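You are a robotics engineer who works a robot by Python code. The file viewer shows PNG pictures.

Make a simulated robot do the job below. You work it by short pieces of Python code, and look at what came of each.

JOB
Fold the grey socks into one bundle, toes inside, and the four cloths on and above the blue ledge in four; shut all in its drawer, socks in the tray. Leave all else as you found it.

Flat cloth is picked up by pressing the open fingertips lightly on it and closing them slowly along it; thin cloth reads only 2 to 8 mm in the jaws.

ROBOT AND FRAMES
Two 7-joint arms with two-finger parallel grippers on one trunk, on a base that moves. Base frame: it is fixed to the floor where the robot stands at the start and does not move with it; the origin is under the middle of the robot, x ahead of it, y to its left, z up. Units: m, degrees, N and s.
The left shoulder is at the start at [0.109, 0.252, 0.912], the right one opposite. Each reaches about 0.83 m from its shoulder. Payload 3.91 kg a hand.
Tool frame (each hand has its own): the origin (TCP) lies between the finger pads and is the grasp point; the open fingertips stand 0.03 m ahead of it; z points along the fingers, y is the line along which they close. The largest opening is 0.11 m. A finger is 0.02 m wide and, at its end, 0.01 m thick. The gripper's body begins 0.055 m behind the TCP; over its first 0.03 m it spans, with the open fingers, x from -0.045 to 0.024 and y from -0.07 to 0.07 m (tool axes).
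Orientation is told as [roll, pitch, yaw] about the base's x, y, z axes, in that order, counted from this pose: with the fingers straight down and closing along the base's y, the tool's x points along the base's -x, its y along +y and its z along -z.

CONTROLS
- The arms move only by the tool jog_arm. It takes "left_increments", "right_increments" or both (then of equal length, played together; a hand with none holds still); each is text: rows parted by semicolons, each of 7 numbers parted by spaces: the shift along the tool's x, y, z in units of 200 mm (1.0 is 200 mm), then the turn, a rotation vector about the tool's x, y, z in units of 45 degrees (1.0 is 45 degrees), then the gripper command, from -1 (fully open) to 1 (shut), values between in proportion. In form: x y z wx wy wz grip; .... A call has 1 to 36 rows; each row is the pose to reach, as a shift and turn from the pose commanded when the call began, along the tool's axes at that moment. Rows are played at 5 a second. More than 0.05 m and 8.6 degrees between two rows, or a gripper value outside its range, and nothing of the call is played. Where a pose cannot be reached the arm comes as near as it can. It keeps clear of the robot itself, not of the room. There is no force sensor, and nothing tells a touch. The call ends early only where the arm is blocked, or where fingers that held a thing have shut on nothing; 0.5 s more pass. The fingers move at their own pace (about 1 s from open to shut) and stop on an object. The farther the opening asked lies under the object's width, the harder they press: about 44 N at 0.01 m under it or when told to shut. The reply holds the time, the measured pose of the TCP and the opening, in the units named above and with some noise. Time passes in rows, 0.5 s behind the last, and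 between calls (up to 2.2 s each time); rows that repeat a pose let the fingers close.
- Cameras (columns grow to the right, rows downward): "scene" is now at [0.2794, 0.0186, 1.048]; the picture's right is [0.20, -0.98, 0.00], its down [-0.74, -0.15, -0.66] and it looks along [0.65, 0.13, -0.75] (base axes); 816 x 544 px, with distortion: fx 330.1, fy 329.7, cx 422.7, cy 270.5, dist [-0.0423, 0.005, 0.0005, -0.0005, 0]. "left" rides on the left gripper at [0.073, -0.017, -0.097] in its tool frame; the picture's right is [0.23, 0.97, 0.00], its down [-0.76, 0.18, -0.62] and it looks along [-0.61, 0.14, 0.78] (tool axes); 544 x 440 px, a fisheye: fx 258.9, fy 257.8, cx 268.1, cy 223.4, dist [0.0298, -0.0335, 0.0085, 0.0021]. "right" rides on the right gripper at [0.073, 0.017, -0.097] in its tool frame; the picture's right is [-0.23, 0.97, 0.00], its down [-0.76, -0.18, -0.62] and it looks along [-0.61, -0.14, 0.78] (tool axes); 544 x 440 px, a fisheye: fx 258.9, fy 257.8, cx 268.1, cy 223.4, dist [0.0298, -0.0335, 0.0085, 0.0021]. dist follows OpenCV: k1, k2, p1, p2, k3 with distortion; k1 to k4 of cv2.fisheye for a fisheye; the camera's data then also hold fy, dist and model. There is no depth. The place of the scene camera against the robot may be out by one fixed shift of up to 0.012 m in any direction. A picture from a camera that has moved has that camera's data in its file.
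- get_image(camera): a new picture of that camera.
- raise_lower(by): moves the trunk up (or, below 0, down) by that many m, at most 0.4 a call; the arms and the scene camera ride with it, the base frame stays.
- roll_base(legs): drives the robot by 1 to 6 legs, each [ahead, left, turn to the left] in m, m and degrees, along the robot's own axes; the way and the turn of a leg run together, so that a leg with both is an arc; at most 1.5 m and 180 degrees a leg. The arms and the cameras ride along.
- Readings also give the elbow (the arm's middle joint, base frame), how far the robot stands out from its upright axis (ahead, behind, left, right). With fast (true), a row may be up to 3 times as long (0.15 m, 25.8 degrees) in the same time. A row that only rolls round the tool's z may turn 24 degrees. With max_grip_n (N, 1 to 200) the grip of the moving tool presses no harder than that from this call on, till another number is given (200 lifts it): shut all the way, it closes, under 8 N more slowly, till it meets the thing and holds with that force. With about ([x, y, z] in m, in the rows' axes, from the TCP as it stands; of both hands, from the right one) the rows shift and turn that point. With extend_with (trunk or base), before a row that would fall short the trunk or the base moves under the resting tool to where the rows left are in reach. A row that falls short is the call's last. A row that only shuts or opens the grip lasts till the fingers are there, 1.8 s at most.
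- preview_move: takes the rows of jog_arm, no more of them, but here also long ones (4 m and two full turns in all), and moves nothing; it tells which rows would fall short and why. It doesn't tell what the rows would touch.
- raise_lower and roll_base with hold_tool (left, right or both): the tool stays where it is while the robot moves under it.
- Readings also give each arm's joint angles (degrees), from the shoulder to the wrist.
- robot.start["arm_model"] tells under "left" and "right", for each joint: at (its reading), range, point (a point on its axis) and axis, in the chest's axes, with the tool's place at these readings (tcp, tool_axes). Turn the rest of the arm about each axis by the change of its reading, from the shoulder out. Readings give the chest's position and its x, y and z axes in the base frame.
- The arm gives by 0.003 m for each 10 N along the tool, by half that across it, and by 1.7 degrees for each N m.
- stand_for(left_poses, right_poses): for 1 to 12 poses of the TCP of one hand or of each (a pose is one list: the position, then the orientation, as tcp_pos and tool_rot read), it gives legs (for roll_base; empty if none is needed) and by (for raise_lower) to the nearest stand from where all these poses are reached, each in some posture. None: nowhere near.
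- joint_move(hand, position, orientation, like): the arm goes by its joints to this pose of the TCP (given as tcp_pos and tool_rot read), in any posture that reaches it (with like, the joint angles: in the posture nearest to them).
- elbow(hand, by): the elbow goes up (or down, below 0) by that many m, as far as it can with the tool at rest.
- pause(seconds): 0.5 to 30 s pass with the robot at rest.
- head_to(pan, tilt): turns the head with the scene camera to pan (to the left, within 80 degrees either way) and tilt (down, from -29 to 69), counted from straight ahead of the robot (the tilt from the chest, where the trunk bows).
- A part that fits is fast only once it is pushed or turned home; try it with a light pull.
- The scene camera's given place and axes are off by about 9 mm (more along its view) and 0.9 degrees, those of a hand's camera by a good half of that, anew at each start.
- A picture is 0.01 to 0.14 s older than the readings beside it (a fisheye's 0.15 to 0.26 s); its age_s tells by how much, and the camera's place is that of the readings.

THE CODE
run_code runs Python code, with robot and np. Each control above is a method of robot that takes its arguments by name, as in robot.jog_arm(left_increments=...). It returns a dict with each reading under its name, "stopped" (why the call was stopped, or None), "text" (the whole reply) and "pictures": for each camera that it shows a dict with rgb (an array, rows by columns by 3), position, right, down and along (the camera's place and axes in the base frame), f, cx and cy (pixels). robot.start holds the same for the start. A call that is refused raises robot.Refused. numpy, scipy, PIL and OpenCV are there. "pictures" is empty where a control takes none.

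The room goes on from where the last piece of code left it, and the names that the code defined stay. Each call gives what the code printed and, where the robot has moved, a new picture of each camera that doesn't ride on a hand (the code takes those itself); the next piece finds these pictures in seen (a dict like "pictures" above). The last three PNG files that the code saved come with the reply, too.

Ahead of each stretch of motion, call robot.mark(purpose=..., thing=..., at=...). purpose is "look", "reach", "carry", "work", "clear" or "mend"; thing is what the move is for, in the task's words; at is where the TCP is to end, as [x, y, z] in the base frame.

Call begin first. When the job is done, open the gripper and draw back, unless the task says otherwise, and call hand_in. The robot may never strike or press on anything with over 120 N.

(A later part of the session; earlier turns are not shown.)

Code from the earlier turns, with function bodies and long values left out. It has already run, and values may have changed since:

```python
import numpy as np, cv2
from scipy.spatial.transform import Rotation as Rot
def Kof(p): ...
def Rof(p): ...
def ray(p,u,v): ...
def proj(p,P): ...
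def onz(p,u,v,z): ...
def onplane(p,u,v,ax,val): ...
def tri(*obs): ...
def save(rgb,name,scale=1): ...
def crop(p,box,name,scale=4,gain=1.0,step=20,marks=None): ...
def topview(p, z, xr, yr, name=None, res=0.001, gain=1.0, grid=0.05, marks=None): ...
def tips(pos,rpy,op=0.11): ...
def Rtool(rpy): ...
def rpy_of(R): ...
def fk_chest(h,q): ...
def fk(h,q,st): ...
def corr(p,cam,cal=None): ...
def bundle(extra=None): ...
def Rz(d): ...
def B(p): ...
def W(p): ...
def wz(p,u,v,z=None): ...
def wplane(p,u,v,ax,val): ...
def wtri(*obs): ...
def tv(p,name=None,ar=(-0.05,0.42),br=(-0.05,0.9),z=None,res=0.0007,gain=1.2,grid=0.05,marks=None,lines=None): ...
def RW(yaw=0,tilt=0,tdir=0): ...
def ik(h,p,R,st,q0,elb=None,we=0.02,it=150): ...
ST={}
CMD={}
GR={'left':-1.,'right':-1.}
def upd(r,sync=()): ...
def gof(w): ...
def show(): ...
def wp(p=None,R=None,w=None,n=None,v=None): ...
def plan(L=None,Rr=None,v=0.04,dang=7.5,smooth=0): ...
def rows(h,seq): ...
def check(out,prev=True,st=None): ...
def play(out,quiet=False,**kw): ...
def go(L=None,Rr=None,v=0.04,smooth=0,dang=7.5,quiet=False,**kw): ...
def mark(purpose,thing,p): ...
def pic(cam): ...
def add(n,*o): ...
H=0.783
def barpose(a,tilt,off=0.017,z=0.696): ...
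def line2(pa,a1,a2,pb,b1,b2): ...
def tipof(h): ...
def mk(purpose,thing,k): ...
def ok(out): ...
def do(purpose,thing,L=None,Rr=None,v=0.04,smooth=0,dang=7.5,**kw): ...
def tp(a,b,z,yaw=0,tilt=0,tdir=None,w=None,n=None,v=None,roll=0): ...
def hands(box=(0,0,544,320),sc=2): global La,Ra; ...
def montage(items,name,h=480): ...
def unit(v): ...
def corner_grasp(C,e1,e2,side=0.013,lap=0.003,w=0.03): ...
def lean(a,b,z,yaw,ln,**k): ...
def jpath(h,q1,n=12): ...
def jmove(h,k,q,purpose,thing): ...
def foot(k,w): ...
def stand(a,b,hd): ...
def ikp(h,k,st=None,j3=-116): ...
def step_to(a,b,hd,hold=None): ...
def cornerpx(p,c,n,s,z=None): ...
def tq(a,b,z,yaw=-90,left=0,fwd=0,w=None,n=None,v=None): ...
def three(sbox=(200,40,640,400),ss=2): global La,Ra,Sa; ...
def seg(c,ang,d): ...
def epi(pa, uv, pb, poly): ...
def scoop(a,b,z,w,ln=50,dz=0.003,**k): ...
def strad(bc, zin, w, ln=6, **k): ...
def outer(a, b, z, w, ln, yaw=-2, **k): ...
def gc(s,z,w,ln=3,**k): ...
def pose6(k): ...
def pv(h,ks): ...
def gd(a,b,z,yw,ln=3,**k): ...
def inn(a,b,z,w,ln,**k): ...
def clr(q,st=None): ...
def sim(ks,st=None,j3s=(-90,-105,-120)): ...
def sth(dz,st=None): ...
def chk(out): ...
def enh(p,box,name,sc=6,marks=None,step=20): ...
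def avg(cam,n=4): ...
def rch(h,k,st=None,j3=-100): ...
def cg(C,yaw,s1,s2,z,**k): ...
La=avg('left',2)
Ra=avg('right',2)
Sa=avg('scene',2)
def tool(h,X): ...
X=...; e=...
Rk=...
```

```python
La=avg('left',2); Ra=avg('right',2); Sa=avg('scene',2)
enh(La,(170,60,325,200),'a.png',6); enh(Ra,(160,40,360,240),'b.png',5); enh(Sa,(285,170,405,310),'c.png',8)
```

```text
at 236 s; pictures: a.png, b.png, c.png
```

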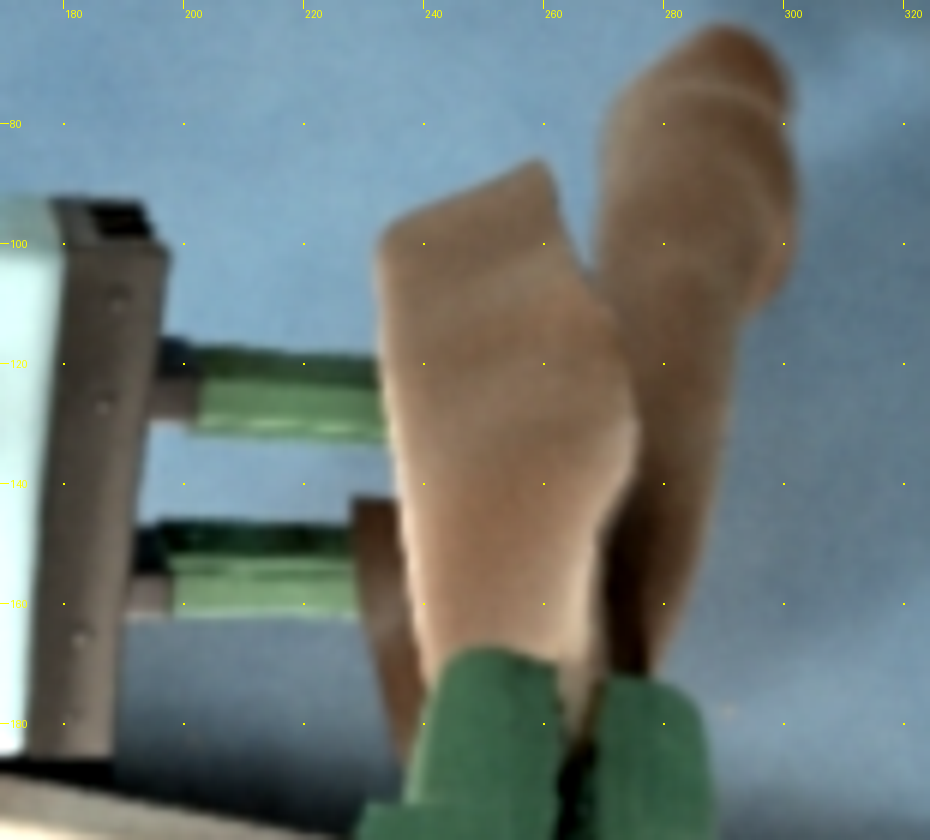

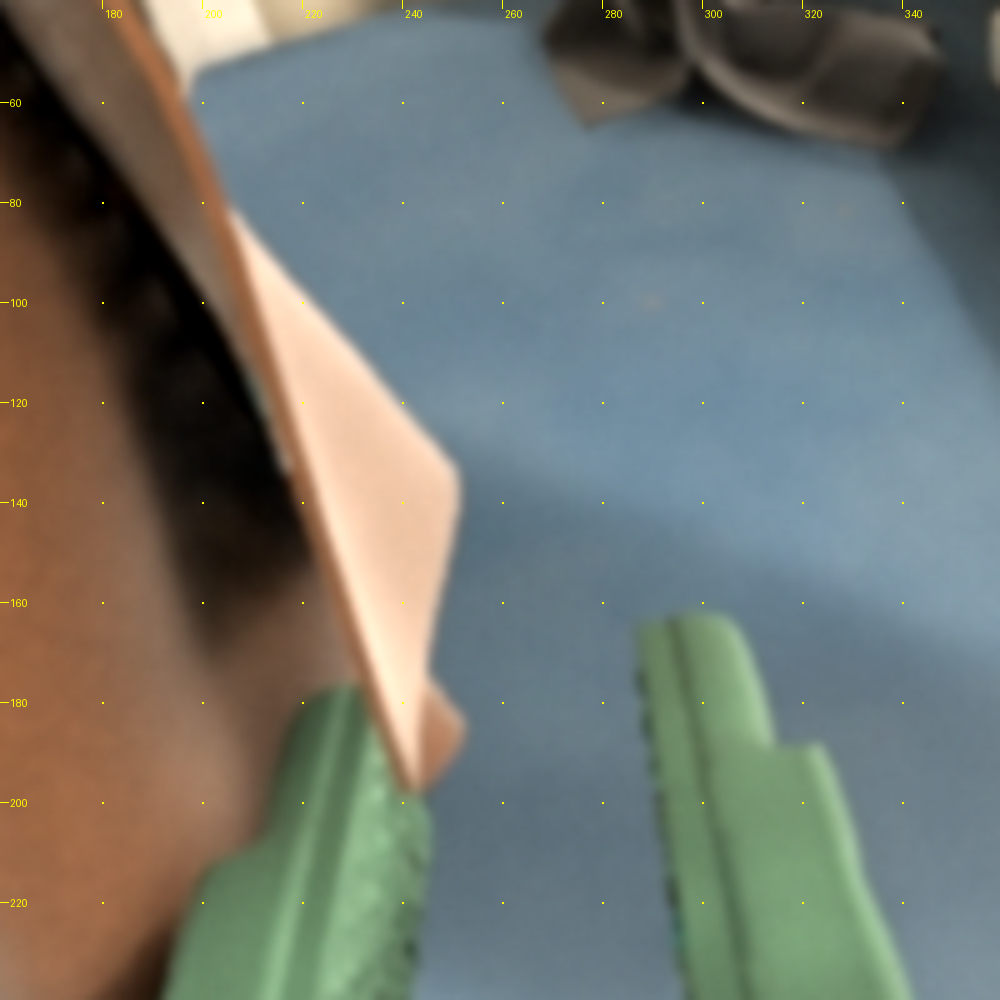

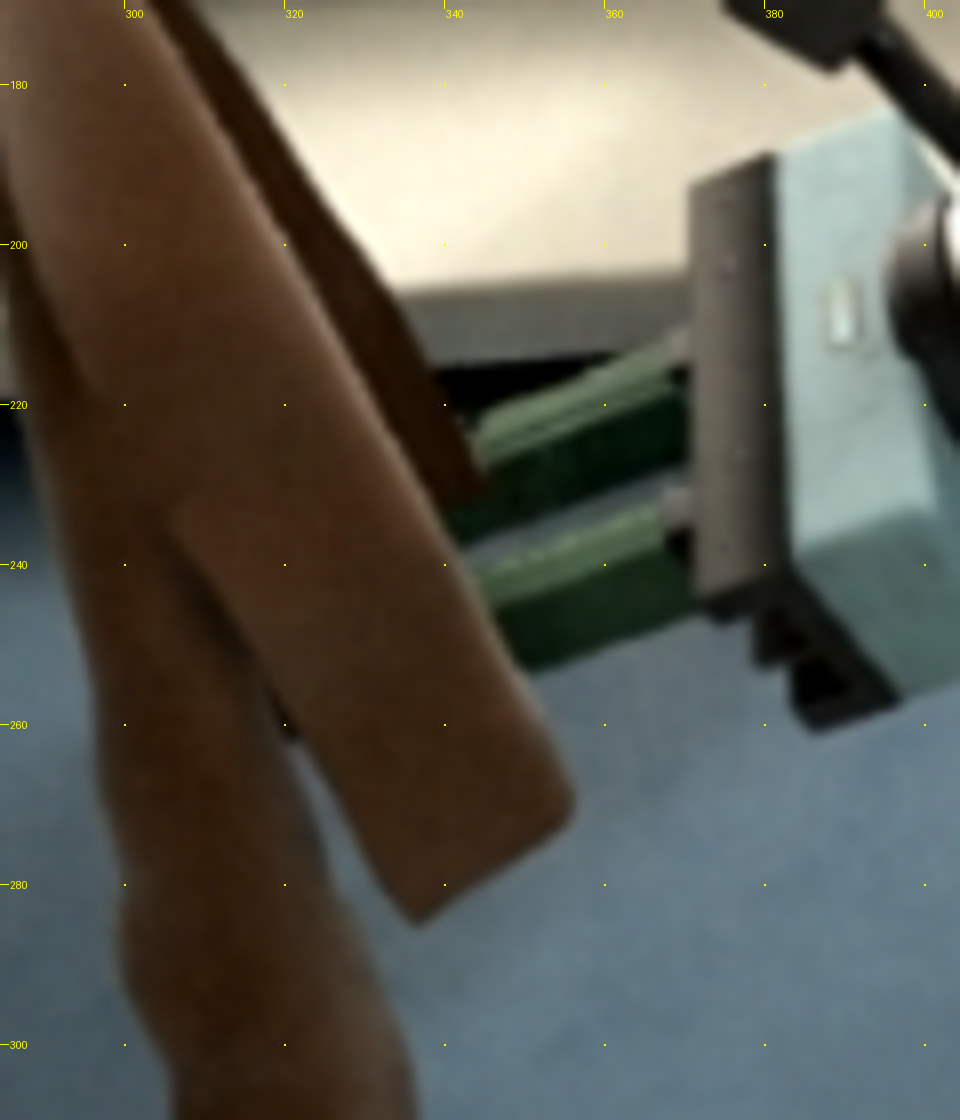

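```python
X,e=wtri((Ra,242,198),(Sa,345.5,231),(La,228,142)); print(X-[0,0,H],e,tool('right',X))
X,e=wtri((Ra,242,198),(Sa,345.5,231)); print(X-[0,0,H],e,tool('right',X))
for uv in ((228,165),(215,120)): X,e=epi(Ra,uv,Sa,[(345,231),(334,205),(310,172)]); print('F edge',X-[0,0,H],e,tool('right',X))
for z in (0.155,0.15,0.145,0.14): X=wplane(Ra,251,135,2,H+z); print('bend',X-[0,0,H],tool('right',X))
X,e=wtri((Ra,252,185),(Sa,321,262)); print('low',X-[0,0,H],e,tool('right',X))
```

```text
[0.1527 0.2368 0.1593] [0.0009 0.0008 0.0002] [ 0.0151 -0.0058 -0.005 ]
[0.1527 0.2369 0.1593] [0.0008 0.0008] [ 0.0151 -0.0058 -0.0049]
F edge [0.1533 0.2393 0.1779] 0.0002 [ 0.0332 -0.0051 -0.0097]
F edge [0.1554 0.2416 0.1964] 0.0001 [ 0.0512 -0.003  -0.0146]
bend [0.1576 0.2799 0.155 ] [ 0.0274 -0.001   0.0366]
bend [0.1566 0.2859 0.15  ] [ 0.0251 -0.0021  0.044 ]
bend [0.1556 0.2919 0.145 ] [ 0.0227 -0.0031  0.0514]
bend [0.1546 0.2978 0.14  ] [ 0.0204 -0.0042  0.0588]
low [0.1439 0.29   0.0991] [0.0021 0.0021] [-0.0204 -0.015   0.0671]
at 236 s; pictures: none, as the robot has not moved
```

```python
do('reach','brown cloth',None,[tq(0.159,0.261,0.150,-90,64,0,v=0.02),tq(0.158,0.258,0.166,-90,60,0,v=0.02)])
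Ra=pic('right'); Sa=pic('scene'); enh(Ra,(160,80,360,280),'a.png',5)
do('reach','brown cloth',None,[tq(0.156,0.258,0.166,-90,60,0,w=0.0,n=1)])
Ra=pic('right'); Sa=pic('scene'); enh(Ra,(160,80,360,280),'b.png',5); enh(Sa,(285,170,405,310),'c.png',7)
def tipP(p,R): return W(p+0.03*R[:,2])-[0,0,H]
def swing(Lpts,Rpts,RL1,RR1,n=14):
    from scipy.interpolate import make_interp_spline
    out={}
    for h,pts,R1 in (('left',Lpts,RL1),('right',Rpts,RR1)):
        P=np.array([tipP(*CMD[h])]+list(pts)); sp=make_interp_spline(np.linspace(0,1,len(P)),P,k=min(3,len(P)-1))
        R0=CMD[h][1]; rv=Rot.from_matrix(R0.T@R1).as_rotvec(); seq=[]
        for s in np.linspace(0,1,n+1)[1:]:
            R=R0@Rot.from_rotvec(rv*s).as_matrix(); seq.append((B(sp(s)+[0,0,H])-0.03*R[:,2],R,GR[h]))
        out[h]=seq; print(h,'turn',np.degrees(np.linalg.norm(rv)).round(0))
    for (pl,Rl,_),(pr,Rr_,_) in zip(out['left'],out['right']):
        tl,tr=tipP(pl,Rl),tipP(pr,Rr_); cam=W(pr+Rr_@[0.073,0.017,-0.097])-[0,0,H]
        gl,gr=W(pl+0.01*Rl[:,2])-[0,0,H],W(pr+0.01*Rr_[:,2])-[0,0,H]
        d=np.linalg.norm(np.linspace(gl,gr,30)-cam,axis=1).min(); dl=np.linalg.norm(np.linspace(tl,W(pl-0.15*Rl[:,2])-[0,0,H],30)-cam,axis=1).min()
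        print(tl.round(3),tr.round(3),'sep %.3f cam-edge %.3f cam-L %.3f'%(np.linalg.norm(tl-tr),d,dl))
    return out
out=swing([(0.06,0.272,0.33),(0.02,0.268,0.295),(0.0,0.265,0.25)],[(0.195,0.25,0.205),(0.212,0.255,0.24),(0.205,0.265,0.25)],tq(0,0,0,0,0,20)['R'],tq(0,0,0,0,15,25)['R']); print(ok(out))
```

```text
right 3 rows; model: worst 0.0 elbow b max -0.136 z min 0.971 end elbow [-0.058 -0.144  0.995] q [74, 14, -52, 80, -91, 61, -47]
left tcp [0.1008 0.2713 1.15  ] err [0.0008 0.0013 0.002 ] z-axis [ 0. -0. -1.] open 0.002 elbow [-0.05   0.537  1.297] q [134, 26, -93, 92, 110, -96, 66]
right tcp [0.1588 0.2317 0.9649] err [ 0.0008 -0.0004  0.0009] z-axis [ 0.    0.86 -0.5 ] open 0.0254 elbow [-0.057 -0.144  0.996] q [74, 14, -52, 80, -91, 61, -46]
t 237.4 chest [-0.352  0.16   1.189] stopped None
tips {'right': array([0.1589, 0.2576, 0.1599])}
right 1 rows; model: worst 0.0 elbow b max -0.145 z min 0.994 end elbow [-0.058 -0.145  0.994] q [74, 14, -52, 81, -91, 61, -46]
left tcp [0.1008 0.2713 1.1501] err [0.0008 0.0013 0.0021] z-axis [ 0. -0. -1.] open 0.002 elbow [-0.05   0.537  1.297] q [134, 26, -93, 92, 110, -96, 66]
right tcp [0.1566 0.2319 0.9646] err [ 0.0006 -0.0001  0.0006] z-axis [ 0.    0.87 -0.5 ] open 0.002 elbow [-0.059 -0.145  0.995] q [74, 14, -52, 81, -92, 61, -46]
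t 238.6 chest [-0.352  0.16   1.189] stopped None
tips {'right': array([0.1566, 0.2579, 0.1596])}
left turn 20.0
right turn 112.0
[0.092 0.271 0.337] [0.166 0.255 0.174] sep 0.180 cam-edge 0.087 cam-L 0.120
[0.084 0.272 0.338] [0.175 0.252 0.182] sep 0.182 cam-edge 0.086 cam-L 0.121
[0.075 0.272 0.336] [0.183 0.251 0.19 ] sep 0.183 cam-edge 0.085 cam-L 0.122
[0.066 0.272 0.333] [0.191 0.25  0.199] sep 0.184 cam-edge 0.085 cam-L 0.124
[0.057 0.272 0.328] [0.197 0.25  0.208] sep 0.186 cam-edge 0.085 cam-L 0.126
[0.048 0.271 0.322] [0.202 0.25  0.216] sep 0.188 cam-edge 0.086 cam-L 0.128
[0.039 0.27  0.315] [0.206 0.251 0.224] sep 0.192 cam-edge 0.086 cam-L 0.130
[0.03  0.269 0.307] [0.21  0.253 0.232] sep 0.195 cam-edge 0.086 cam-L 0.131
[0.022 0.268 0.298] [0.212 0.254 0.238] sep 0.199 cam-edge 0.085 cam-L 0.132
[0.015 0.267 0.289] [0.213 0.256 0.243] sep 0.202 cam-edge 0.083 cam-L 0.131
[0.01  0.266 0.279] [0.212 0.258 0.248] sep 0.205 cam-edge 0.081 cam-L 0.129
[0.005 0.266 0.269] [0.211 0.261 0.25 ] sep 0.207 cam-edge 0.078 cam-L 0.125
[0.002 0.265 0.259] [0.209 0.263 0.251] sep 0.207 cam-edge 0.073 cam-L 0.119
[-0.     0.265  0.25 ] [0.205 0.265 0.25 ] sep 0.205 cam-edge 0.068 cam-L 0.110
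left 14 rows; model: worst 0.0 elbow b max 0.574 z min 1.287 end elbow [-0.063  0.57   1.287] q [134, 32, -99, 134, 85, -83, 101]
right 14 rows; model: worst 0.0 elbow b max -0.068 z min 1.013 end elbow [ 0.003 -0.069  1.17 ] q [109, 2, -78, 76, -116, 81, -106]
True
at 239 s; pictures: scene, a.png, b.png, c.png
```

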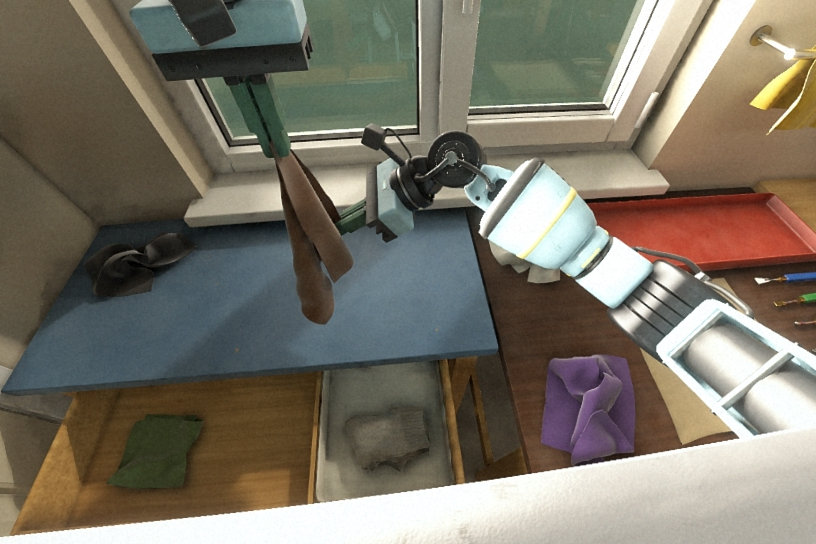

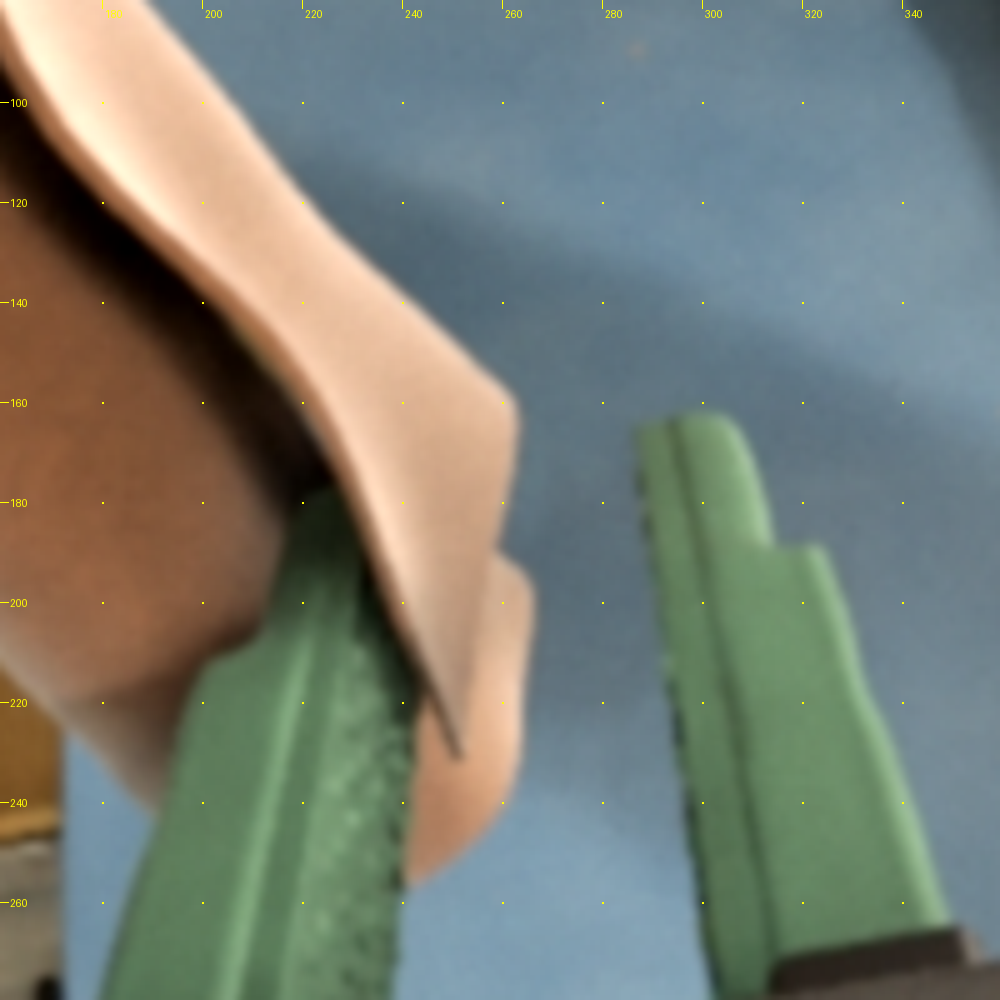

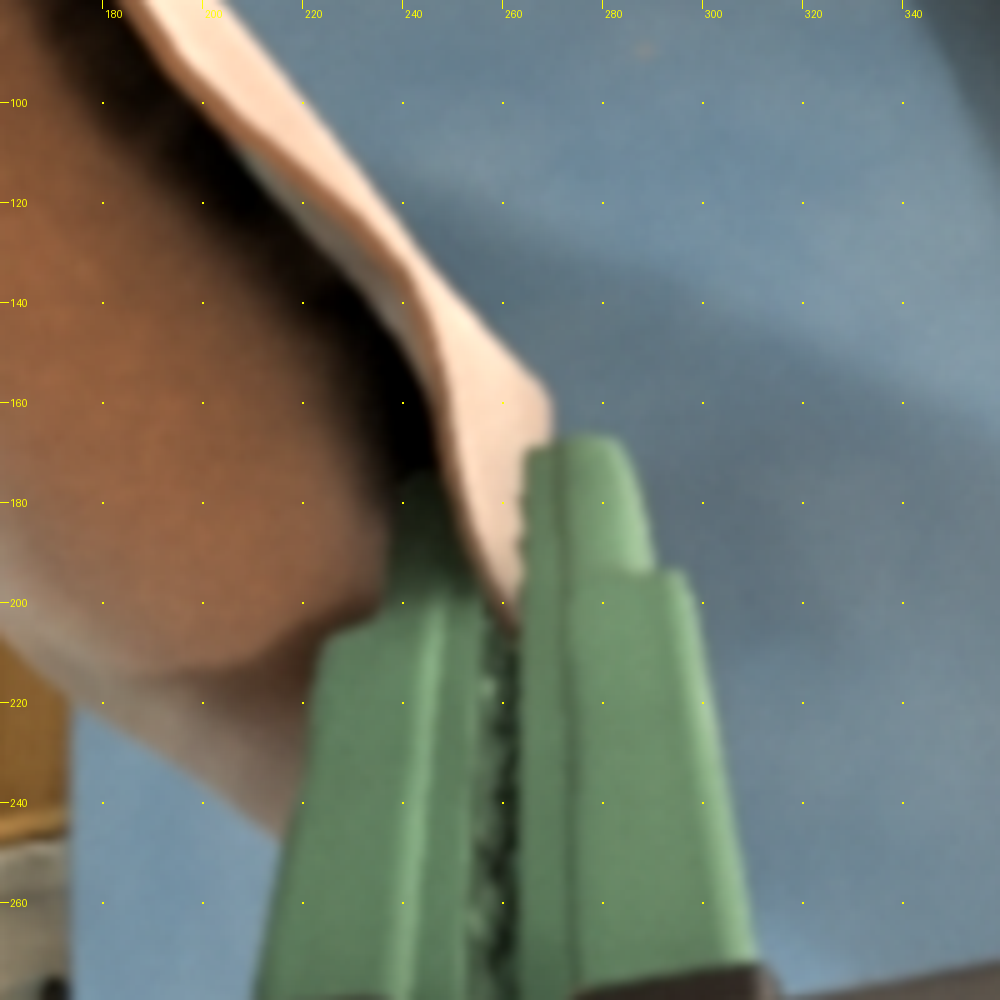

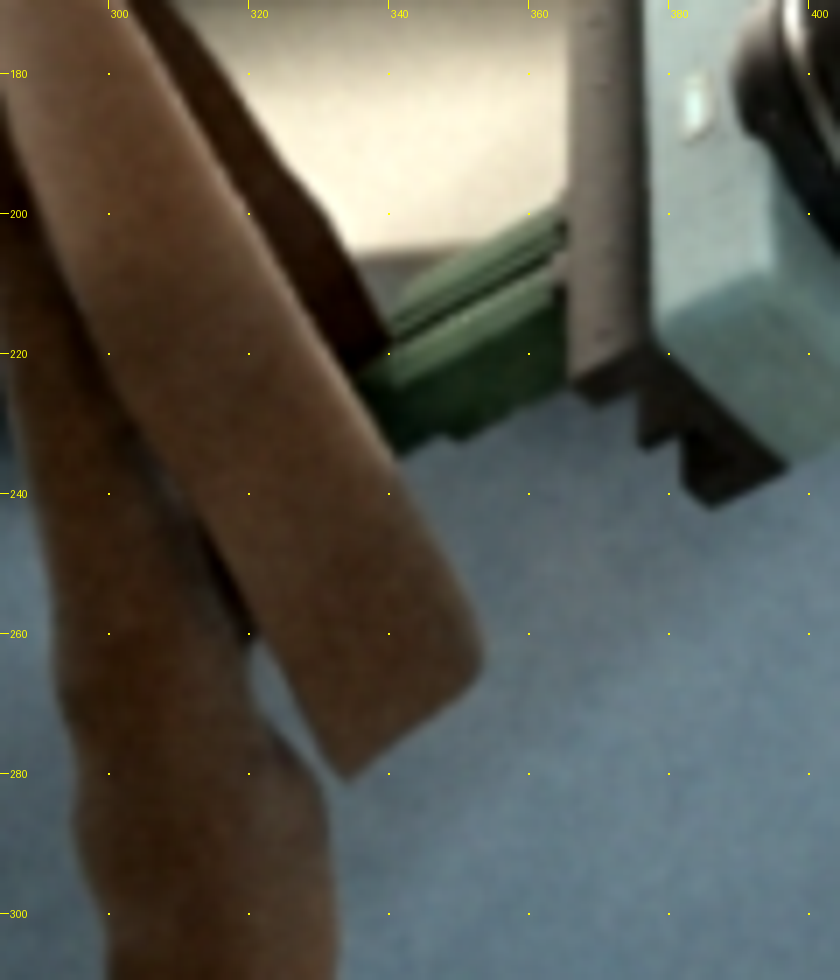

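```python
import io,contextlib
with contextlib.redirect_stdout(io.StringIO()):
    out=swing([(0.06,0.272,0.33),(0.02,0.268,0.295),(0.0,0.265,0.25)],[(0.195,0.25,0.205),(0.207,0.255,0.24),(0.197,0.265,0.25)],tq(0,0,0,0,0,20)['R'],tq(0,0,0,0,15,25)['R'])
if ok(out):
    robot.mark(purpose='work',thing='brown cloth',at=[float(x) for x in out['right'][-1][0]]); play(out)
```

```text
left 14 rows; model: worst 0.0 elbow b max 0.574 z min 1.287 end elbow [-0.063  0.57   1.287] q [134, 32, -99, 134, 85, -83, 101]
right 14 rows; model: worst 0.0 elbow b max -0.072 z min 1.013 end elbow [ 0.003 -0.072  1.169] q [109, 3, -78, 78, -116, 81, -105]
left tcp [-0.0101  0.2649  1.0636] err [ 0.0001 -0.0001  0.0024] z-axis [ 0.34 -0.   -0.94] open 0.002 elbow [-0.064  0.571  1.29 ] q [134, 33, -99, 134, 86, -82, 101]
right tcp [0.1847 0.258  1.0607] err [0.     0.     0.0013] z-axis [ 0.41  0.24 -0.88] open 0.002 elbow [ 0.003 -0.073  1.172] q [109, 3, -78, 78, -115, 81, -105]
t 242.8 chest [-0.352  0.16   1.189] stopped None
at 243 s; pictures: scene
```

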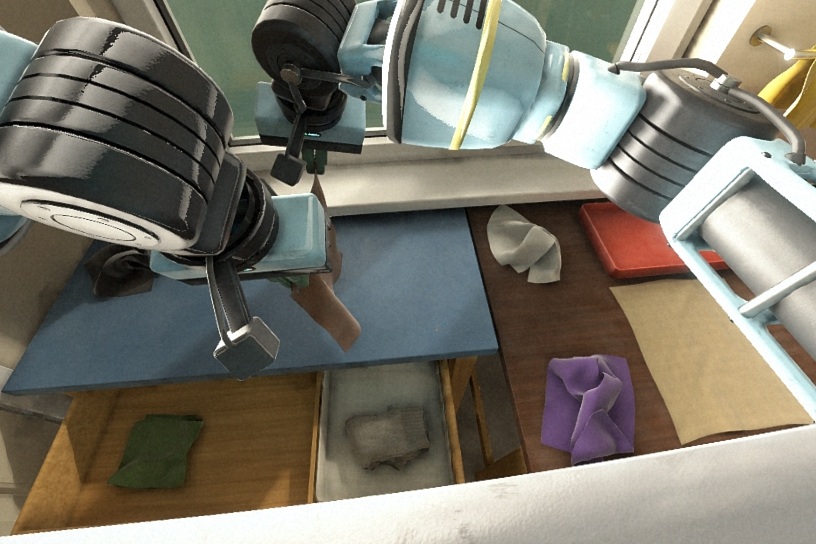

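```python
three((200,100,500,400),3)
```

```text
at 244 s; pictures: a.png, b.png, c.png
```

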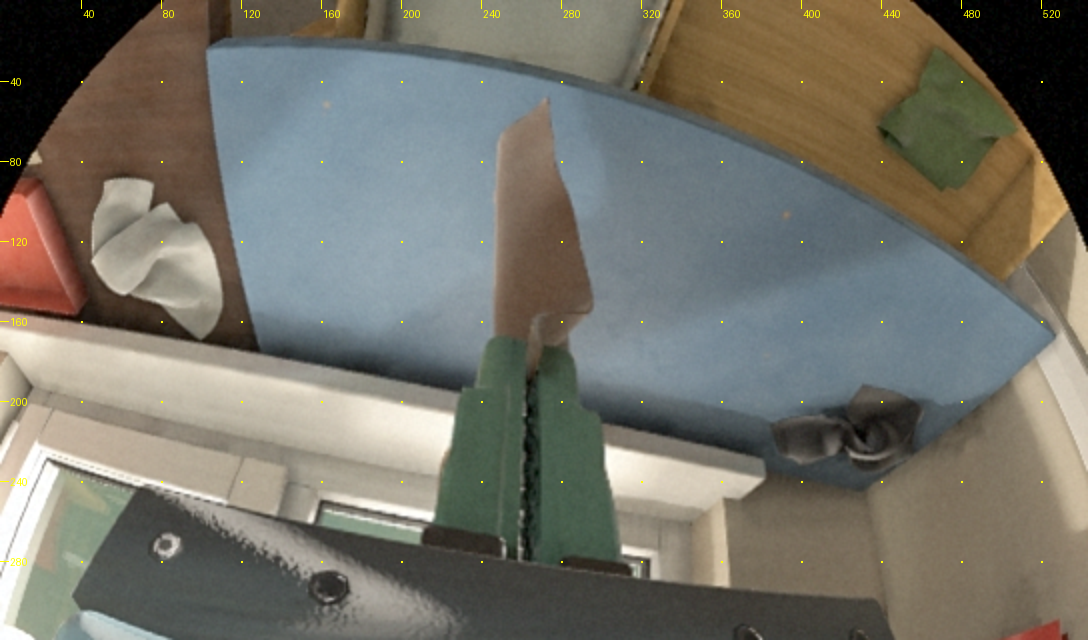

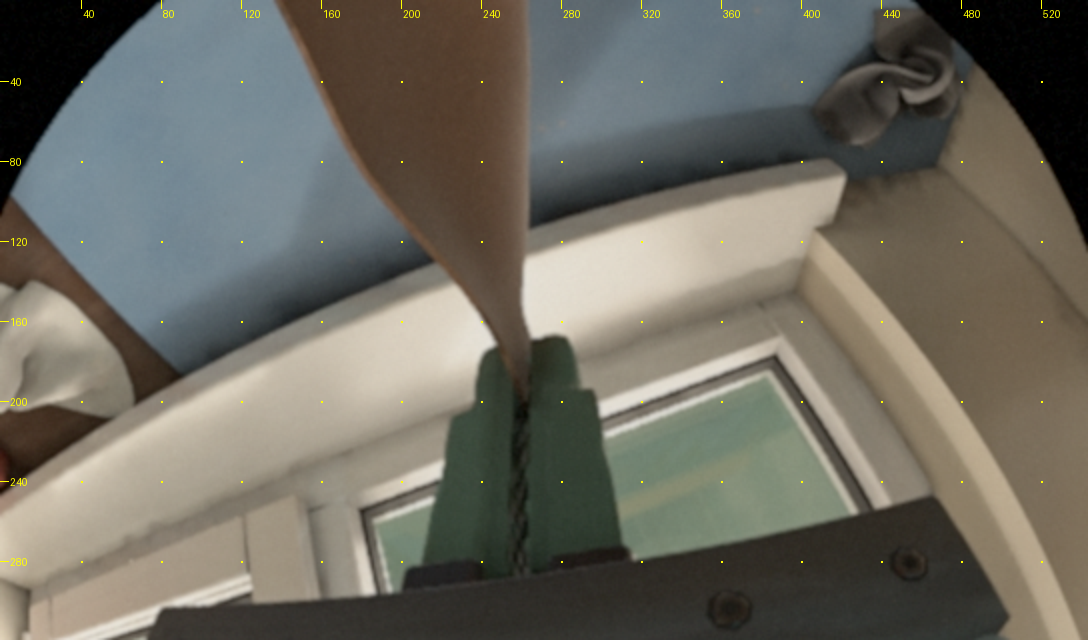

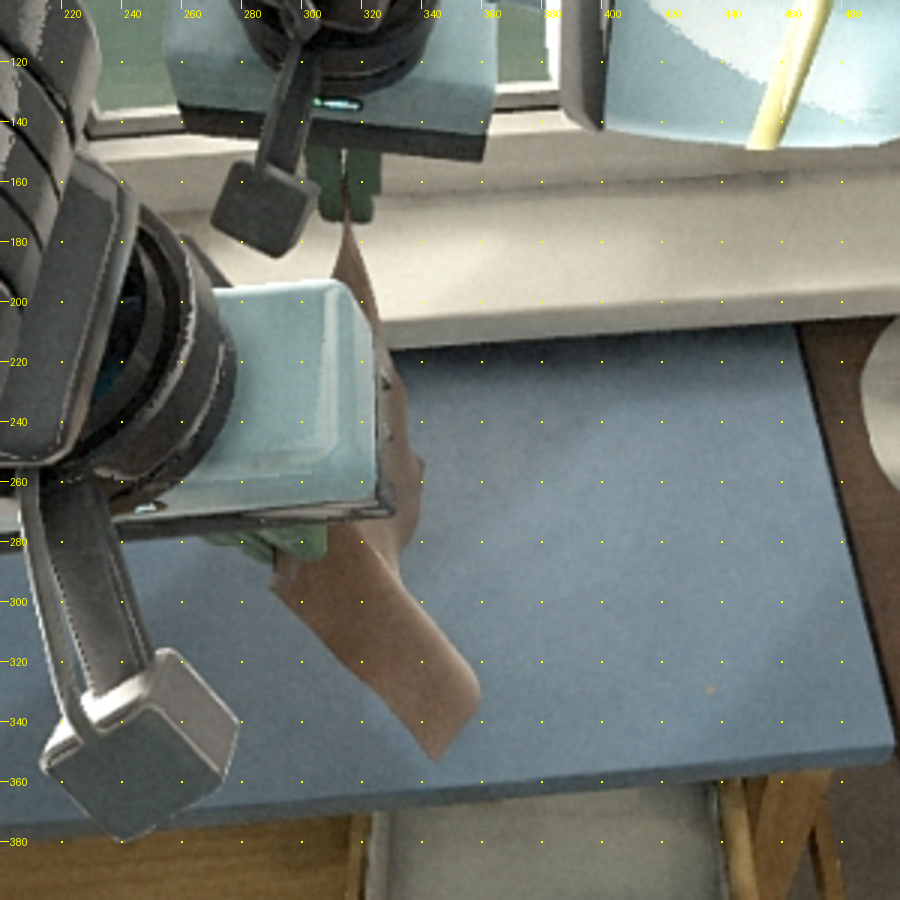

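```python
X,e=wtri((La,273,48),(Sa,345,353)); print('near low',X-[0,0,H],e)
X,e=wtri((La,248,72),(Sa,359,330)); print('wave',X-[0,0,H],e)
for z in (0.02,0.03,0.04): print('far low',wz(Sa,341,254,H+z))
X,e=wtri((La,296,150),(Sa,290,295)); print('bulge',X-[0,0,H],e)
enh(La,(220,30,330,200),'a.png',6); enh(Sa,(270,160,380,370),'c.png',5)
```

```text
near low [0.0057 0.2568 0.0294] [0.0003 0.0003]
wave [0.044  0.2339 0.0325] [0.0012 0.0012]
far low [0.2214 0.2733 0.803 ]
far low [0.2131 0.271  0.813 ]
far low [0.2049 0.2687 0.823 ]
bulge [0.0071 0.2865 0.2111] [0.0007 0.0007]
at 244 s; pictures: a.png, c.png
```

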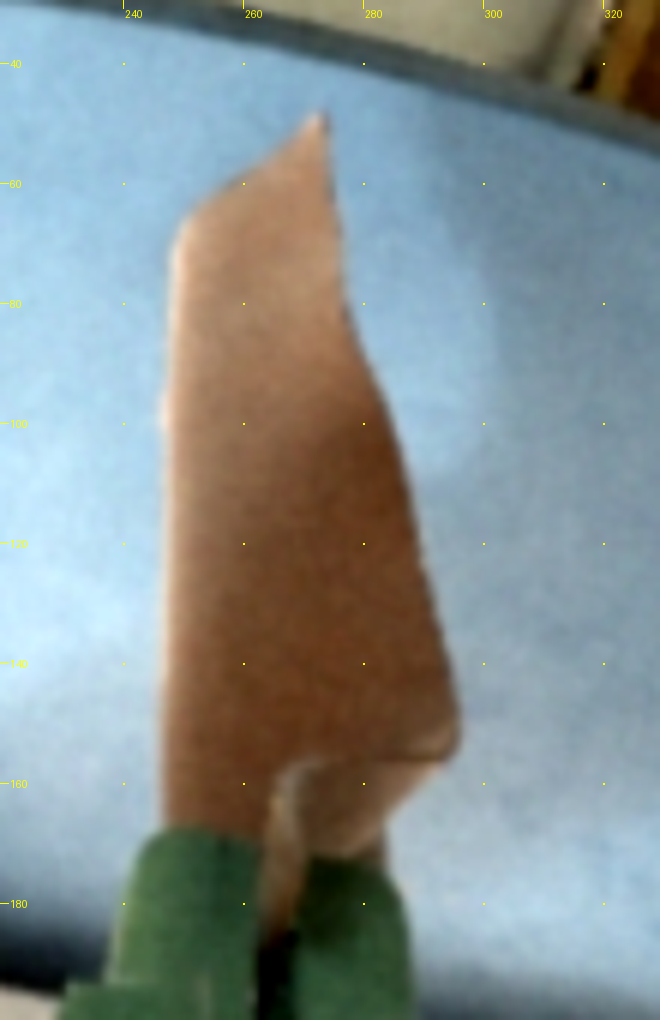

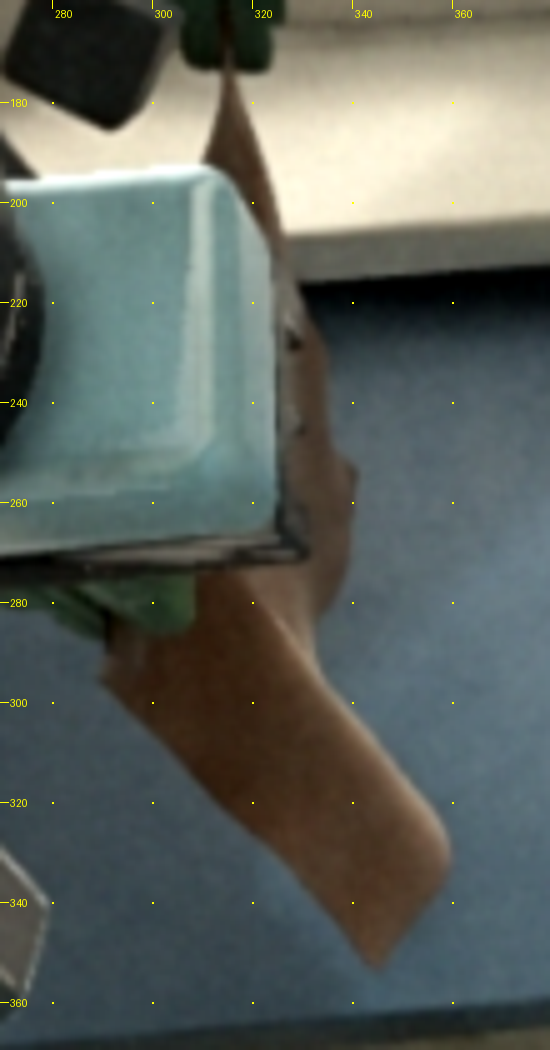

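```python
aL,aR=-0.003,0.211
def pair(path,**k):
    L=[tq(aL,b_,z,0,ll,fl,**k) for b_,z,ll,fl,lr,fr in path]; R=[tq(aR,b_,z+0.003,0,lr,fr,**k) for b_,z,ll,fl,lr,fr in path]; return L,R
P0=[(0.265,0.232,0,8,15,24)]
P1=[(0.24,0.212,0,8,12,24),(0.19,0.172,0,8,8,22),(0.13,0.122,-3,8,4,20),(0.07,0.08,-8,8,0,20),(0.045,0.07,-10,8,0,20)]
P2=[(0.08,0.085,-12,8,-6,22),(0.13,0.07,-15,8,-10,25),(0.17,0.04,-15,8,-12,28),(0.188,0.014,-15,8,-12,28)]
print(ok(plan(*pair(P0+P1+P2))))
do('work','brown cloth',*pair(P0,n=3))
three((200,100,500,400),3)
```

```text
left 17 rows; model: worst 0.0 elbow b max 0.57 z min 1.134 end elbow [-0.027  0.526  1.134] q [106, 24, -116, 116, 59, -54, 103]
right 17 rows; model: worst 0.0 elbow b max -0.04 z min 1.073 end elbow [-0.019 -0.04   1.073] q [93, -3, -98, 63, -134, 79, -103]
True
left 3 rows; model: worst 0.0 elbow b max 0.571 z min 1.272 end elbow [-0.057  0.57   1.272] q [131, 33, -99, 127, 95, -82, 92]
right 3 rows; model: worst 0.0 elbow b max -0.067 z min 1.165 end elbow [ 0.003 -0.067  1.165] q [108, 2, -79, 74, -115, 79, -108]
left tcp [-0.0062  0.2652  1.0477] err [0.001  0.0002 0.003 ] z-axis [ 0.14 -0.   -0.99] open 0.002 elbow [-0.059  0.571  1.275] q [132, 33, -100, 126, 96, -81, 92]
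right tcp [0.1994 0.2576 1.0451] err [ 0.0002 -0.0003  0.0005] z-axis [ 0.4   0.24 -0.89] open 0.002 elbow [ 0.003 -0.067  1.165] q [108, 2, -79, 74, -115, 79, -108]
t 244.7 chest [-0.352  0.16   1.188] stopped None
tips {'left': array([-0.002 ,  0.2651,  0.2339]), 'right': array([0.2113, 0.2647, 0.2323])}
at 245 s; pictures: scene, a.png, b.png, c.png
```

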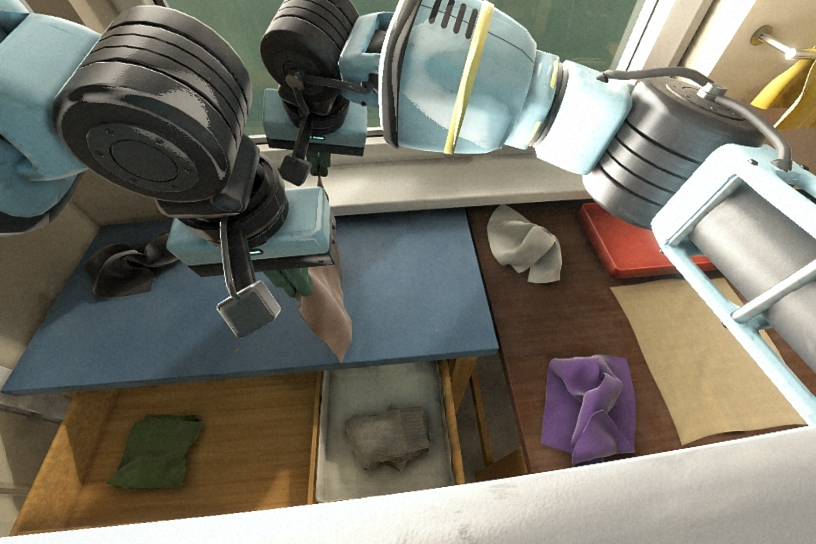

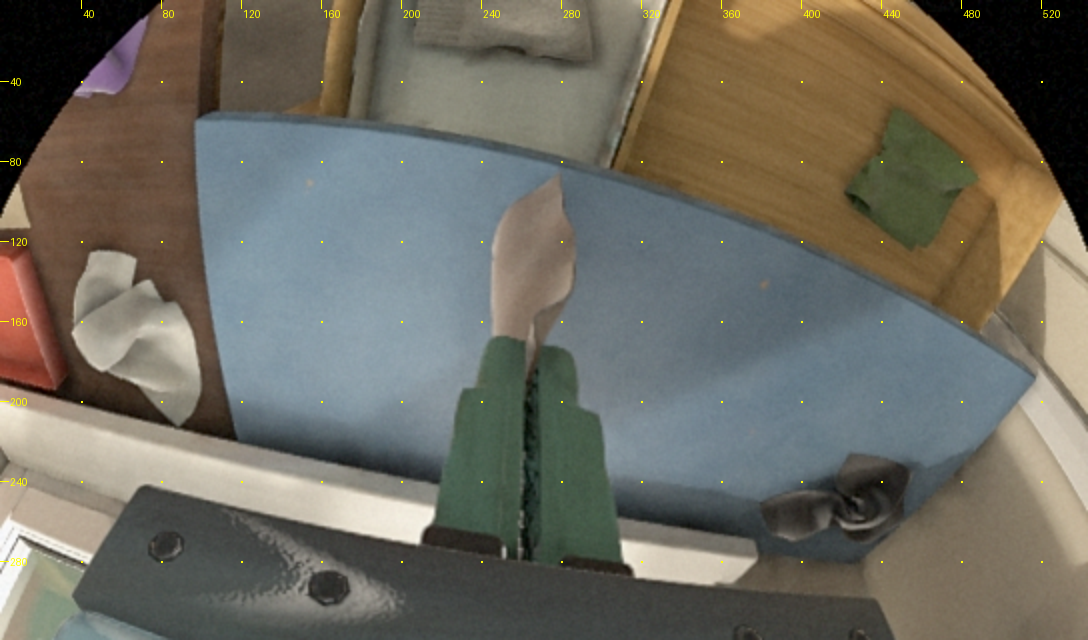

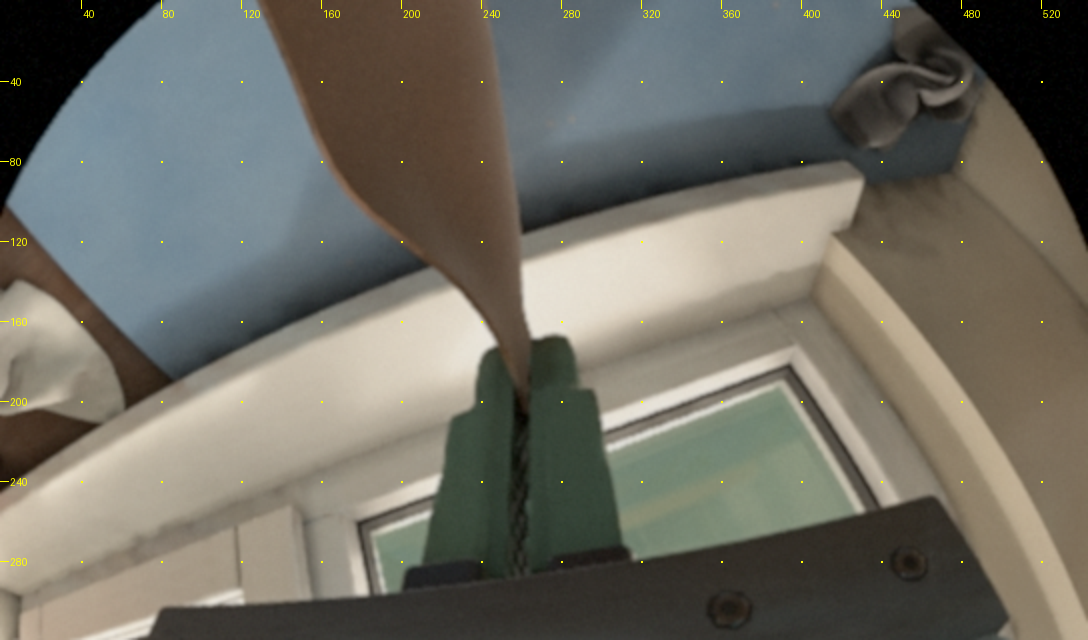

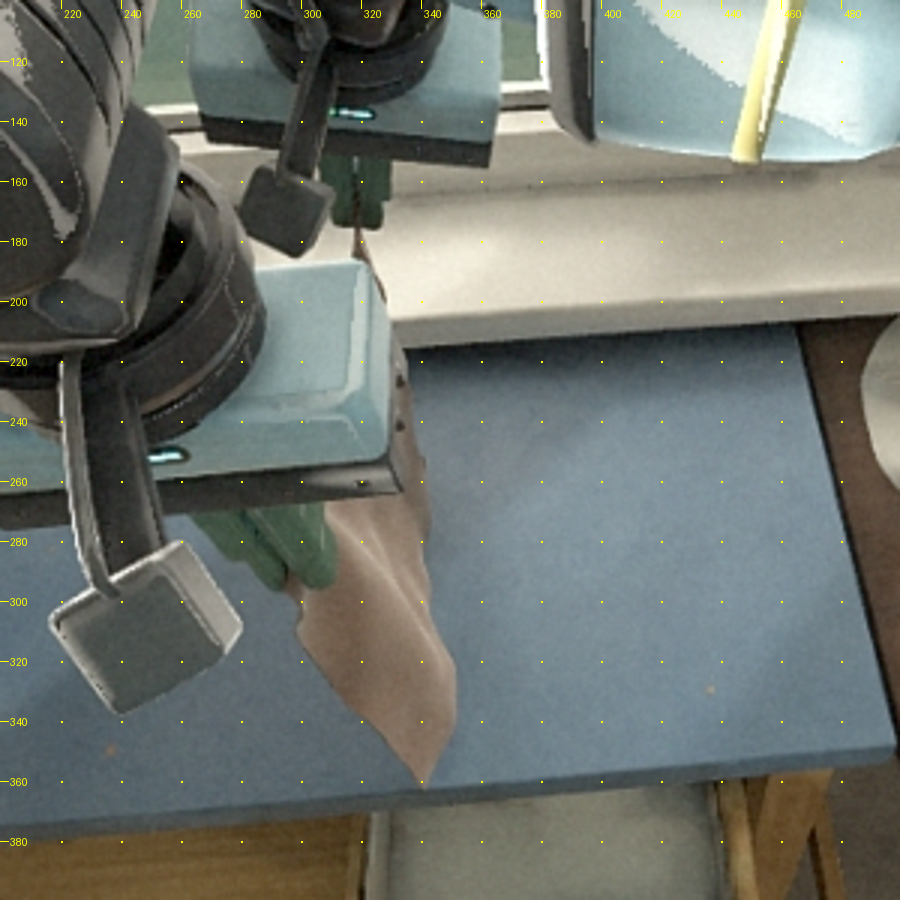

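```python
do('work','brown cloth',*pair(P1),v=0.035,smooth=1)
La=pic('left'); Ra=pic('right'); Sa=pic('scene')
crop(La,(140,0,544,320),'a.png',3,1.3,step=40); tv(Sa,'b.png',ar=(-0.06,0.3),br=(-0.02,0.32),res=0.0004,grid=0.02); tv(La,'c.png',ar=(-0.06,0.3),br=(-0.02,0.32),res=0.0004,grid=0.02)
```

```text
left 10 rows; model: worst 0.0 elbow b max 0.544 z min 1.16 end elbow [-0.006  0.376  1.16 ] q [110, -2, -108, 99, 75, -65, 105]
right 10 rows; model: worst 0.0 elbow b max -0.084 z min 1.102 end elbow [-0.028 -0.213  1.102] q [97, 27, -89, 89, -121, 75, -114]
left tcp [-0.0052  0.05    0.885 ] err [ 0.0019 -0.0001  0.0027] z-axis [ 0.14 -0.17 -0.97] open 0.002 elbow [-0.006  0.377  1.162] q [110, -2, -108, 99, 74, -65, 105]
right tcp [0.201  0.0448 0.8852] err [ 0.0003 -0.0002  0.001 ] z-axis [ 0.34  0.   -0.94] open 0.002 elbow [-0.029 -0.213  1.101] q [97, 27, -88, 89, -122, 76, -114]
t 248.3 chest [-0.353  0.16   1.189] stopped None
tips {'left': array([-0.001 ,  0.0448,  0.0716]), 'right': array([0.2112, 0.0448, 0.0713])}
at 249 s; pictures: scene, a.png, b.png, c.png
```

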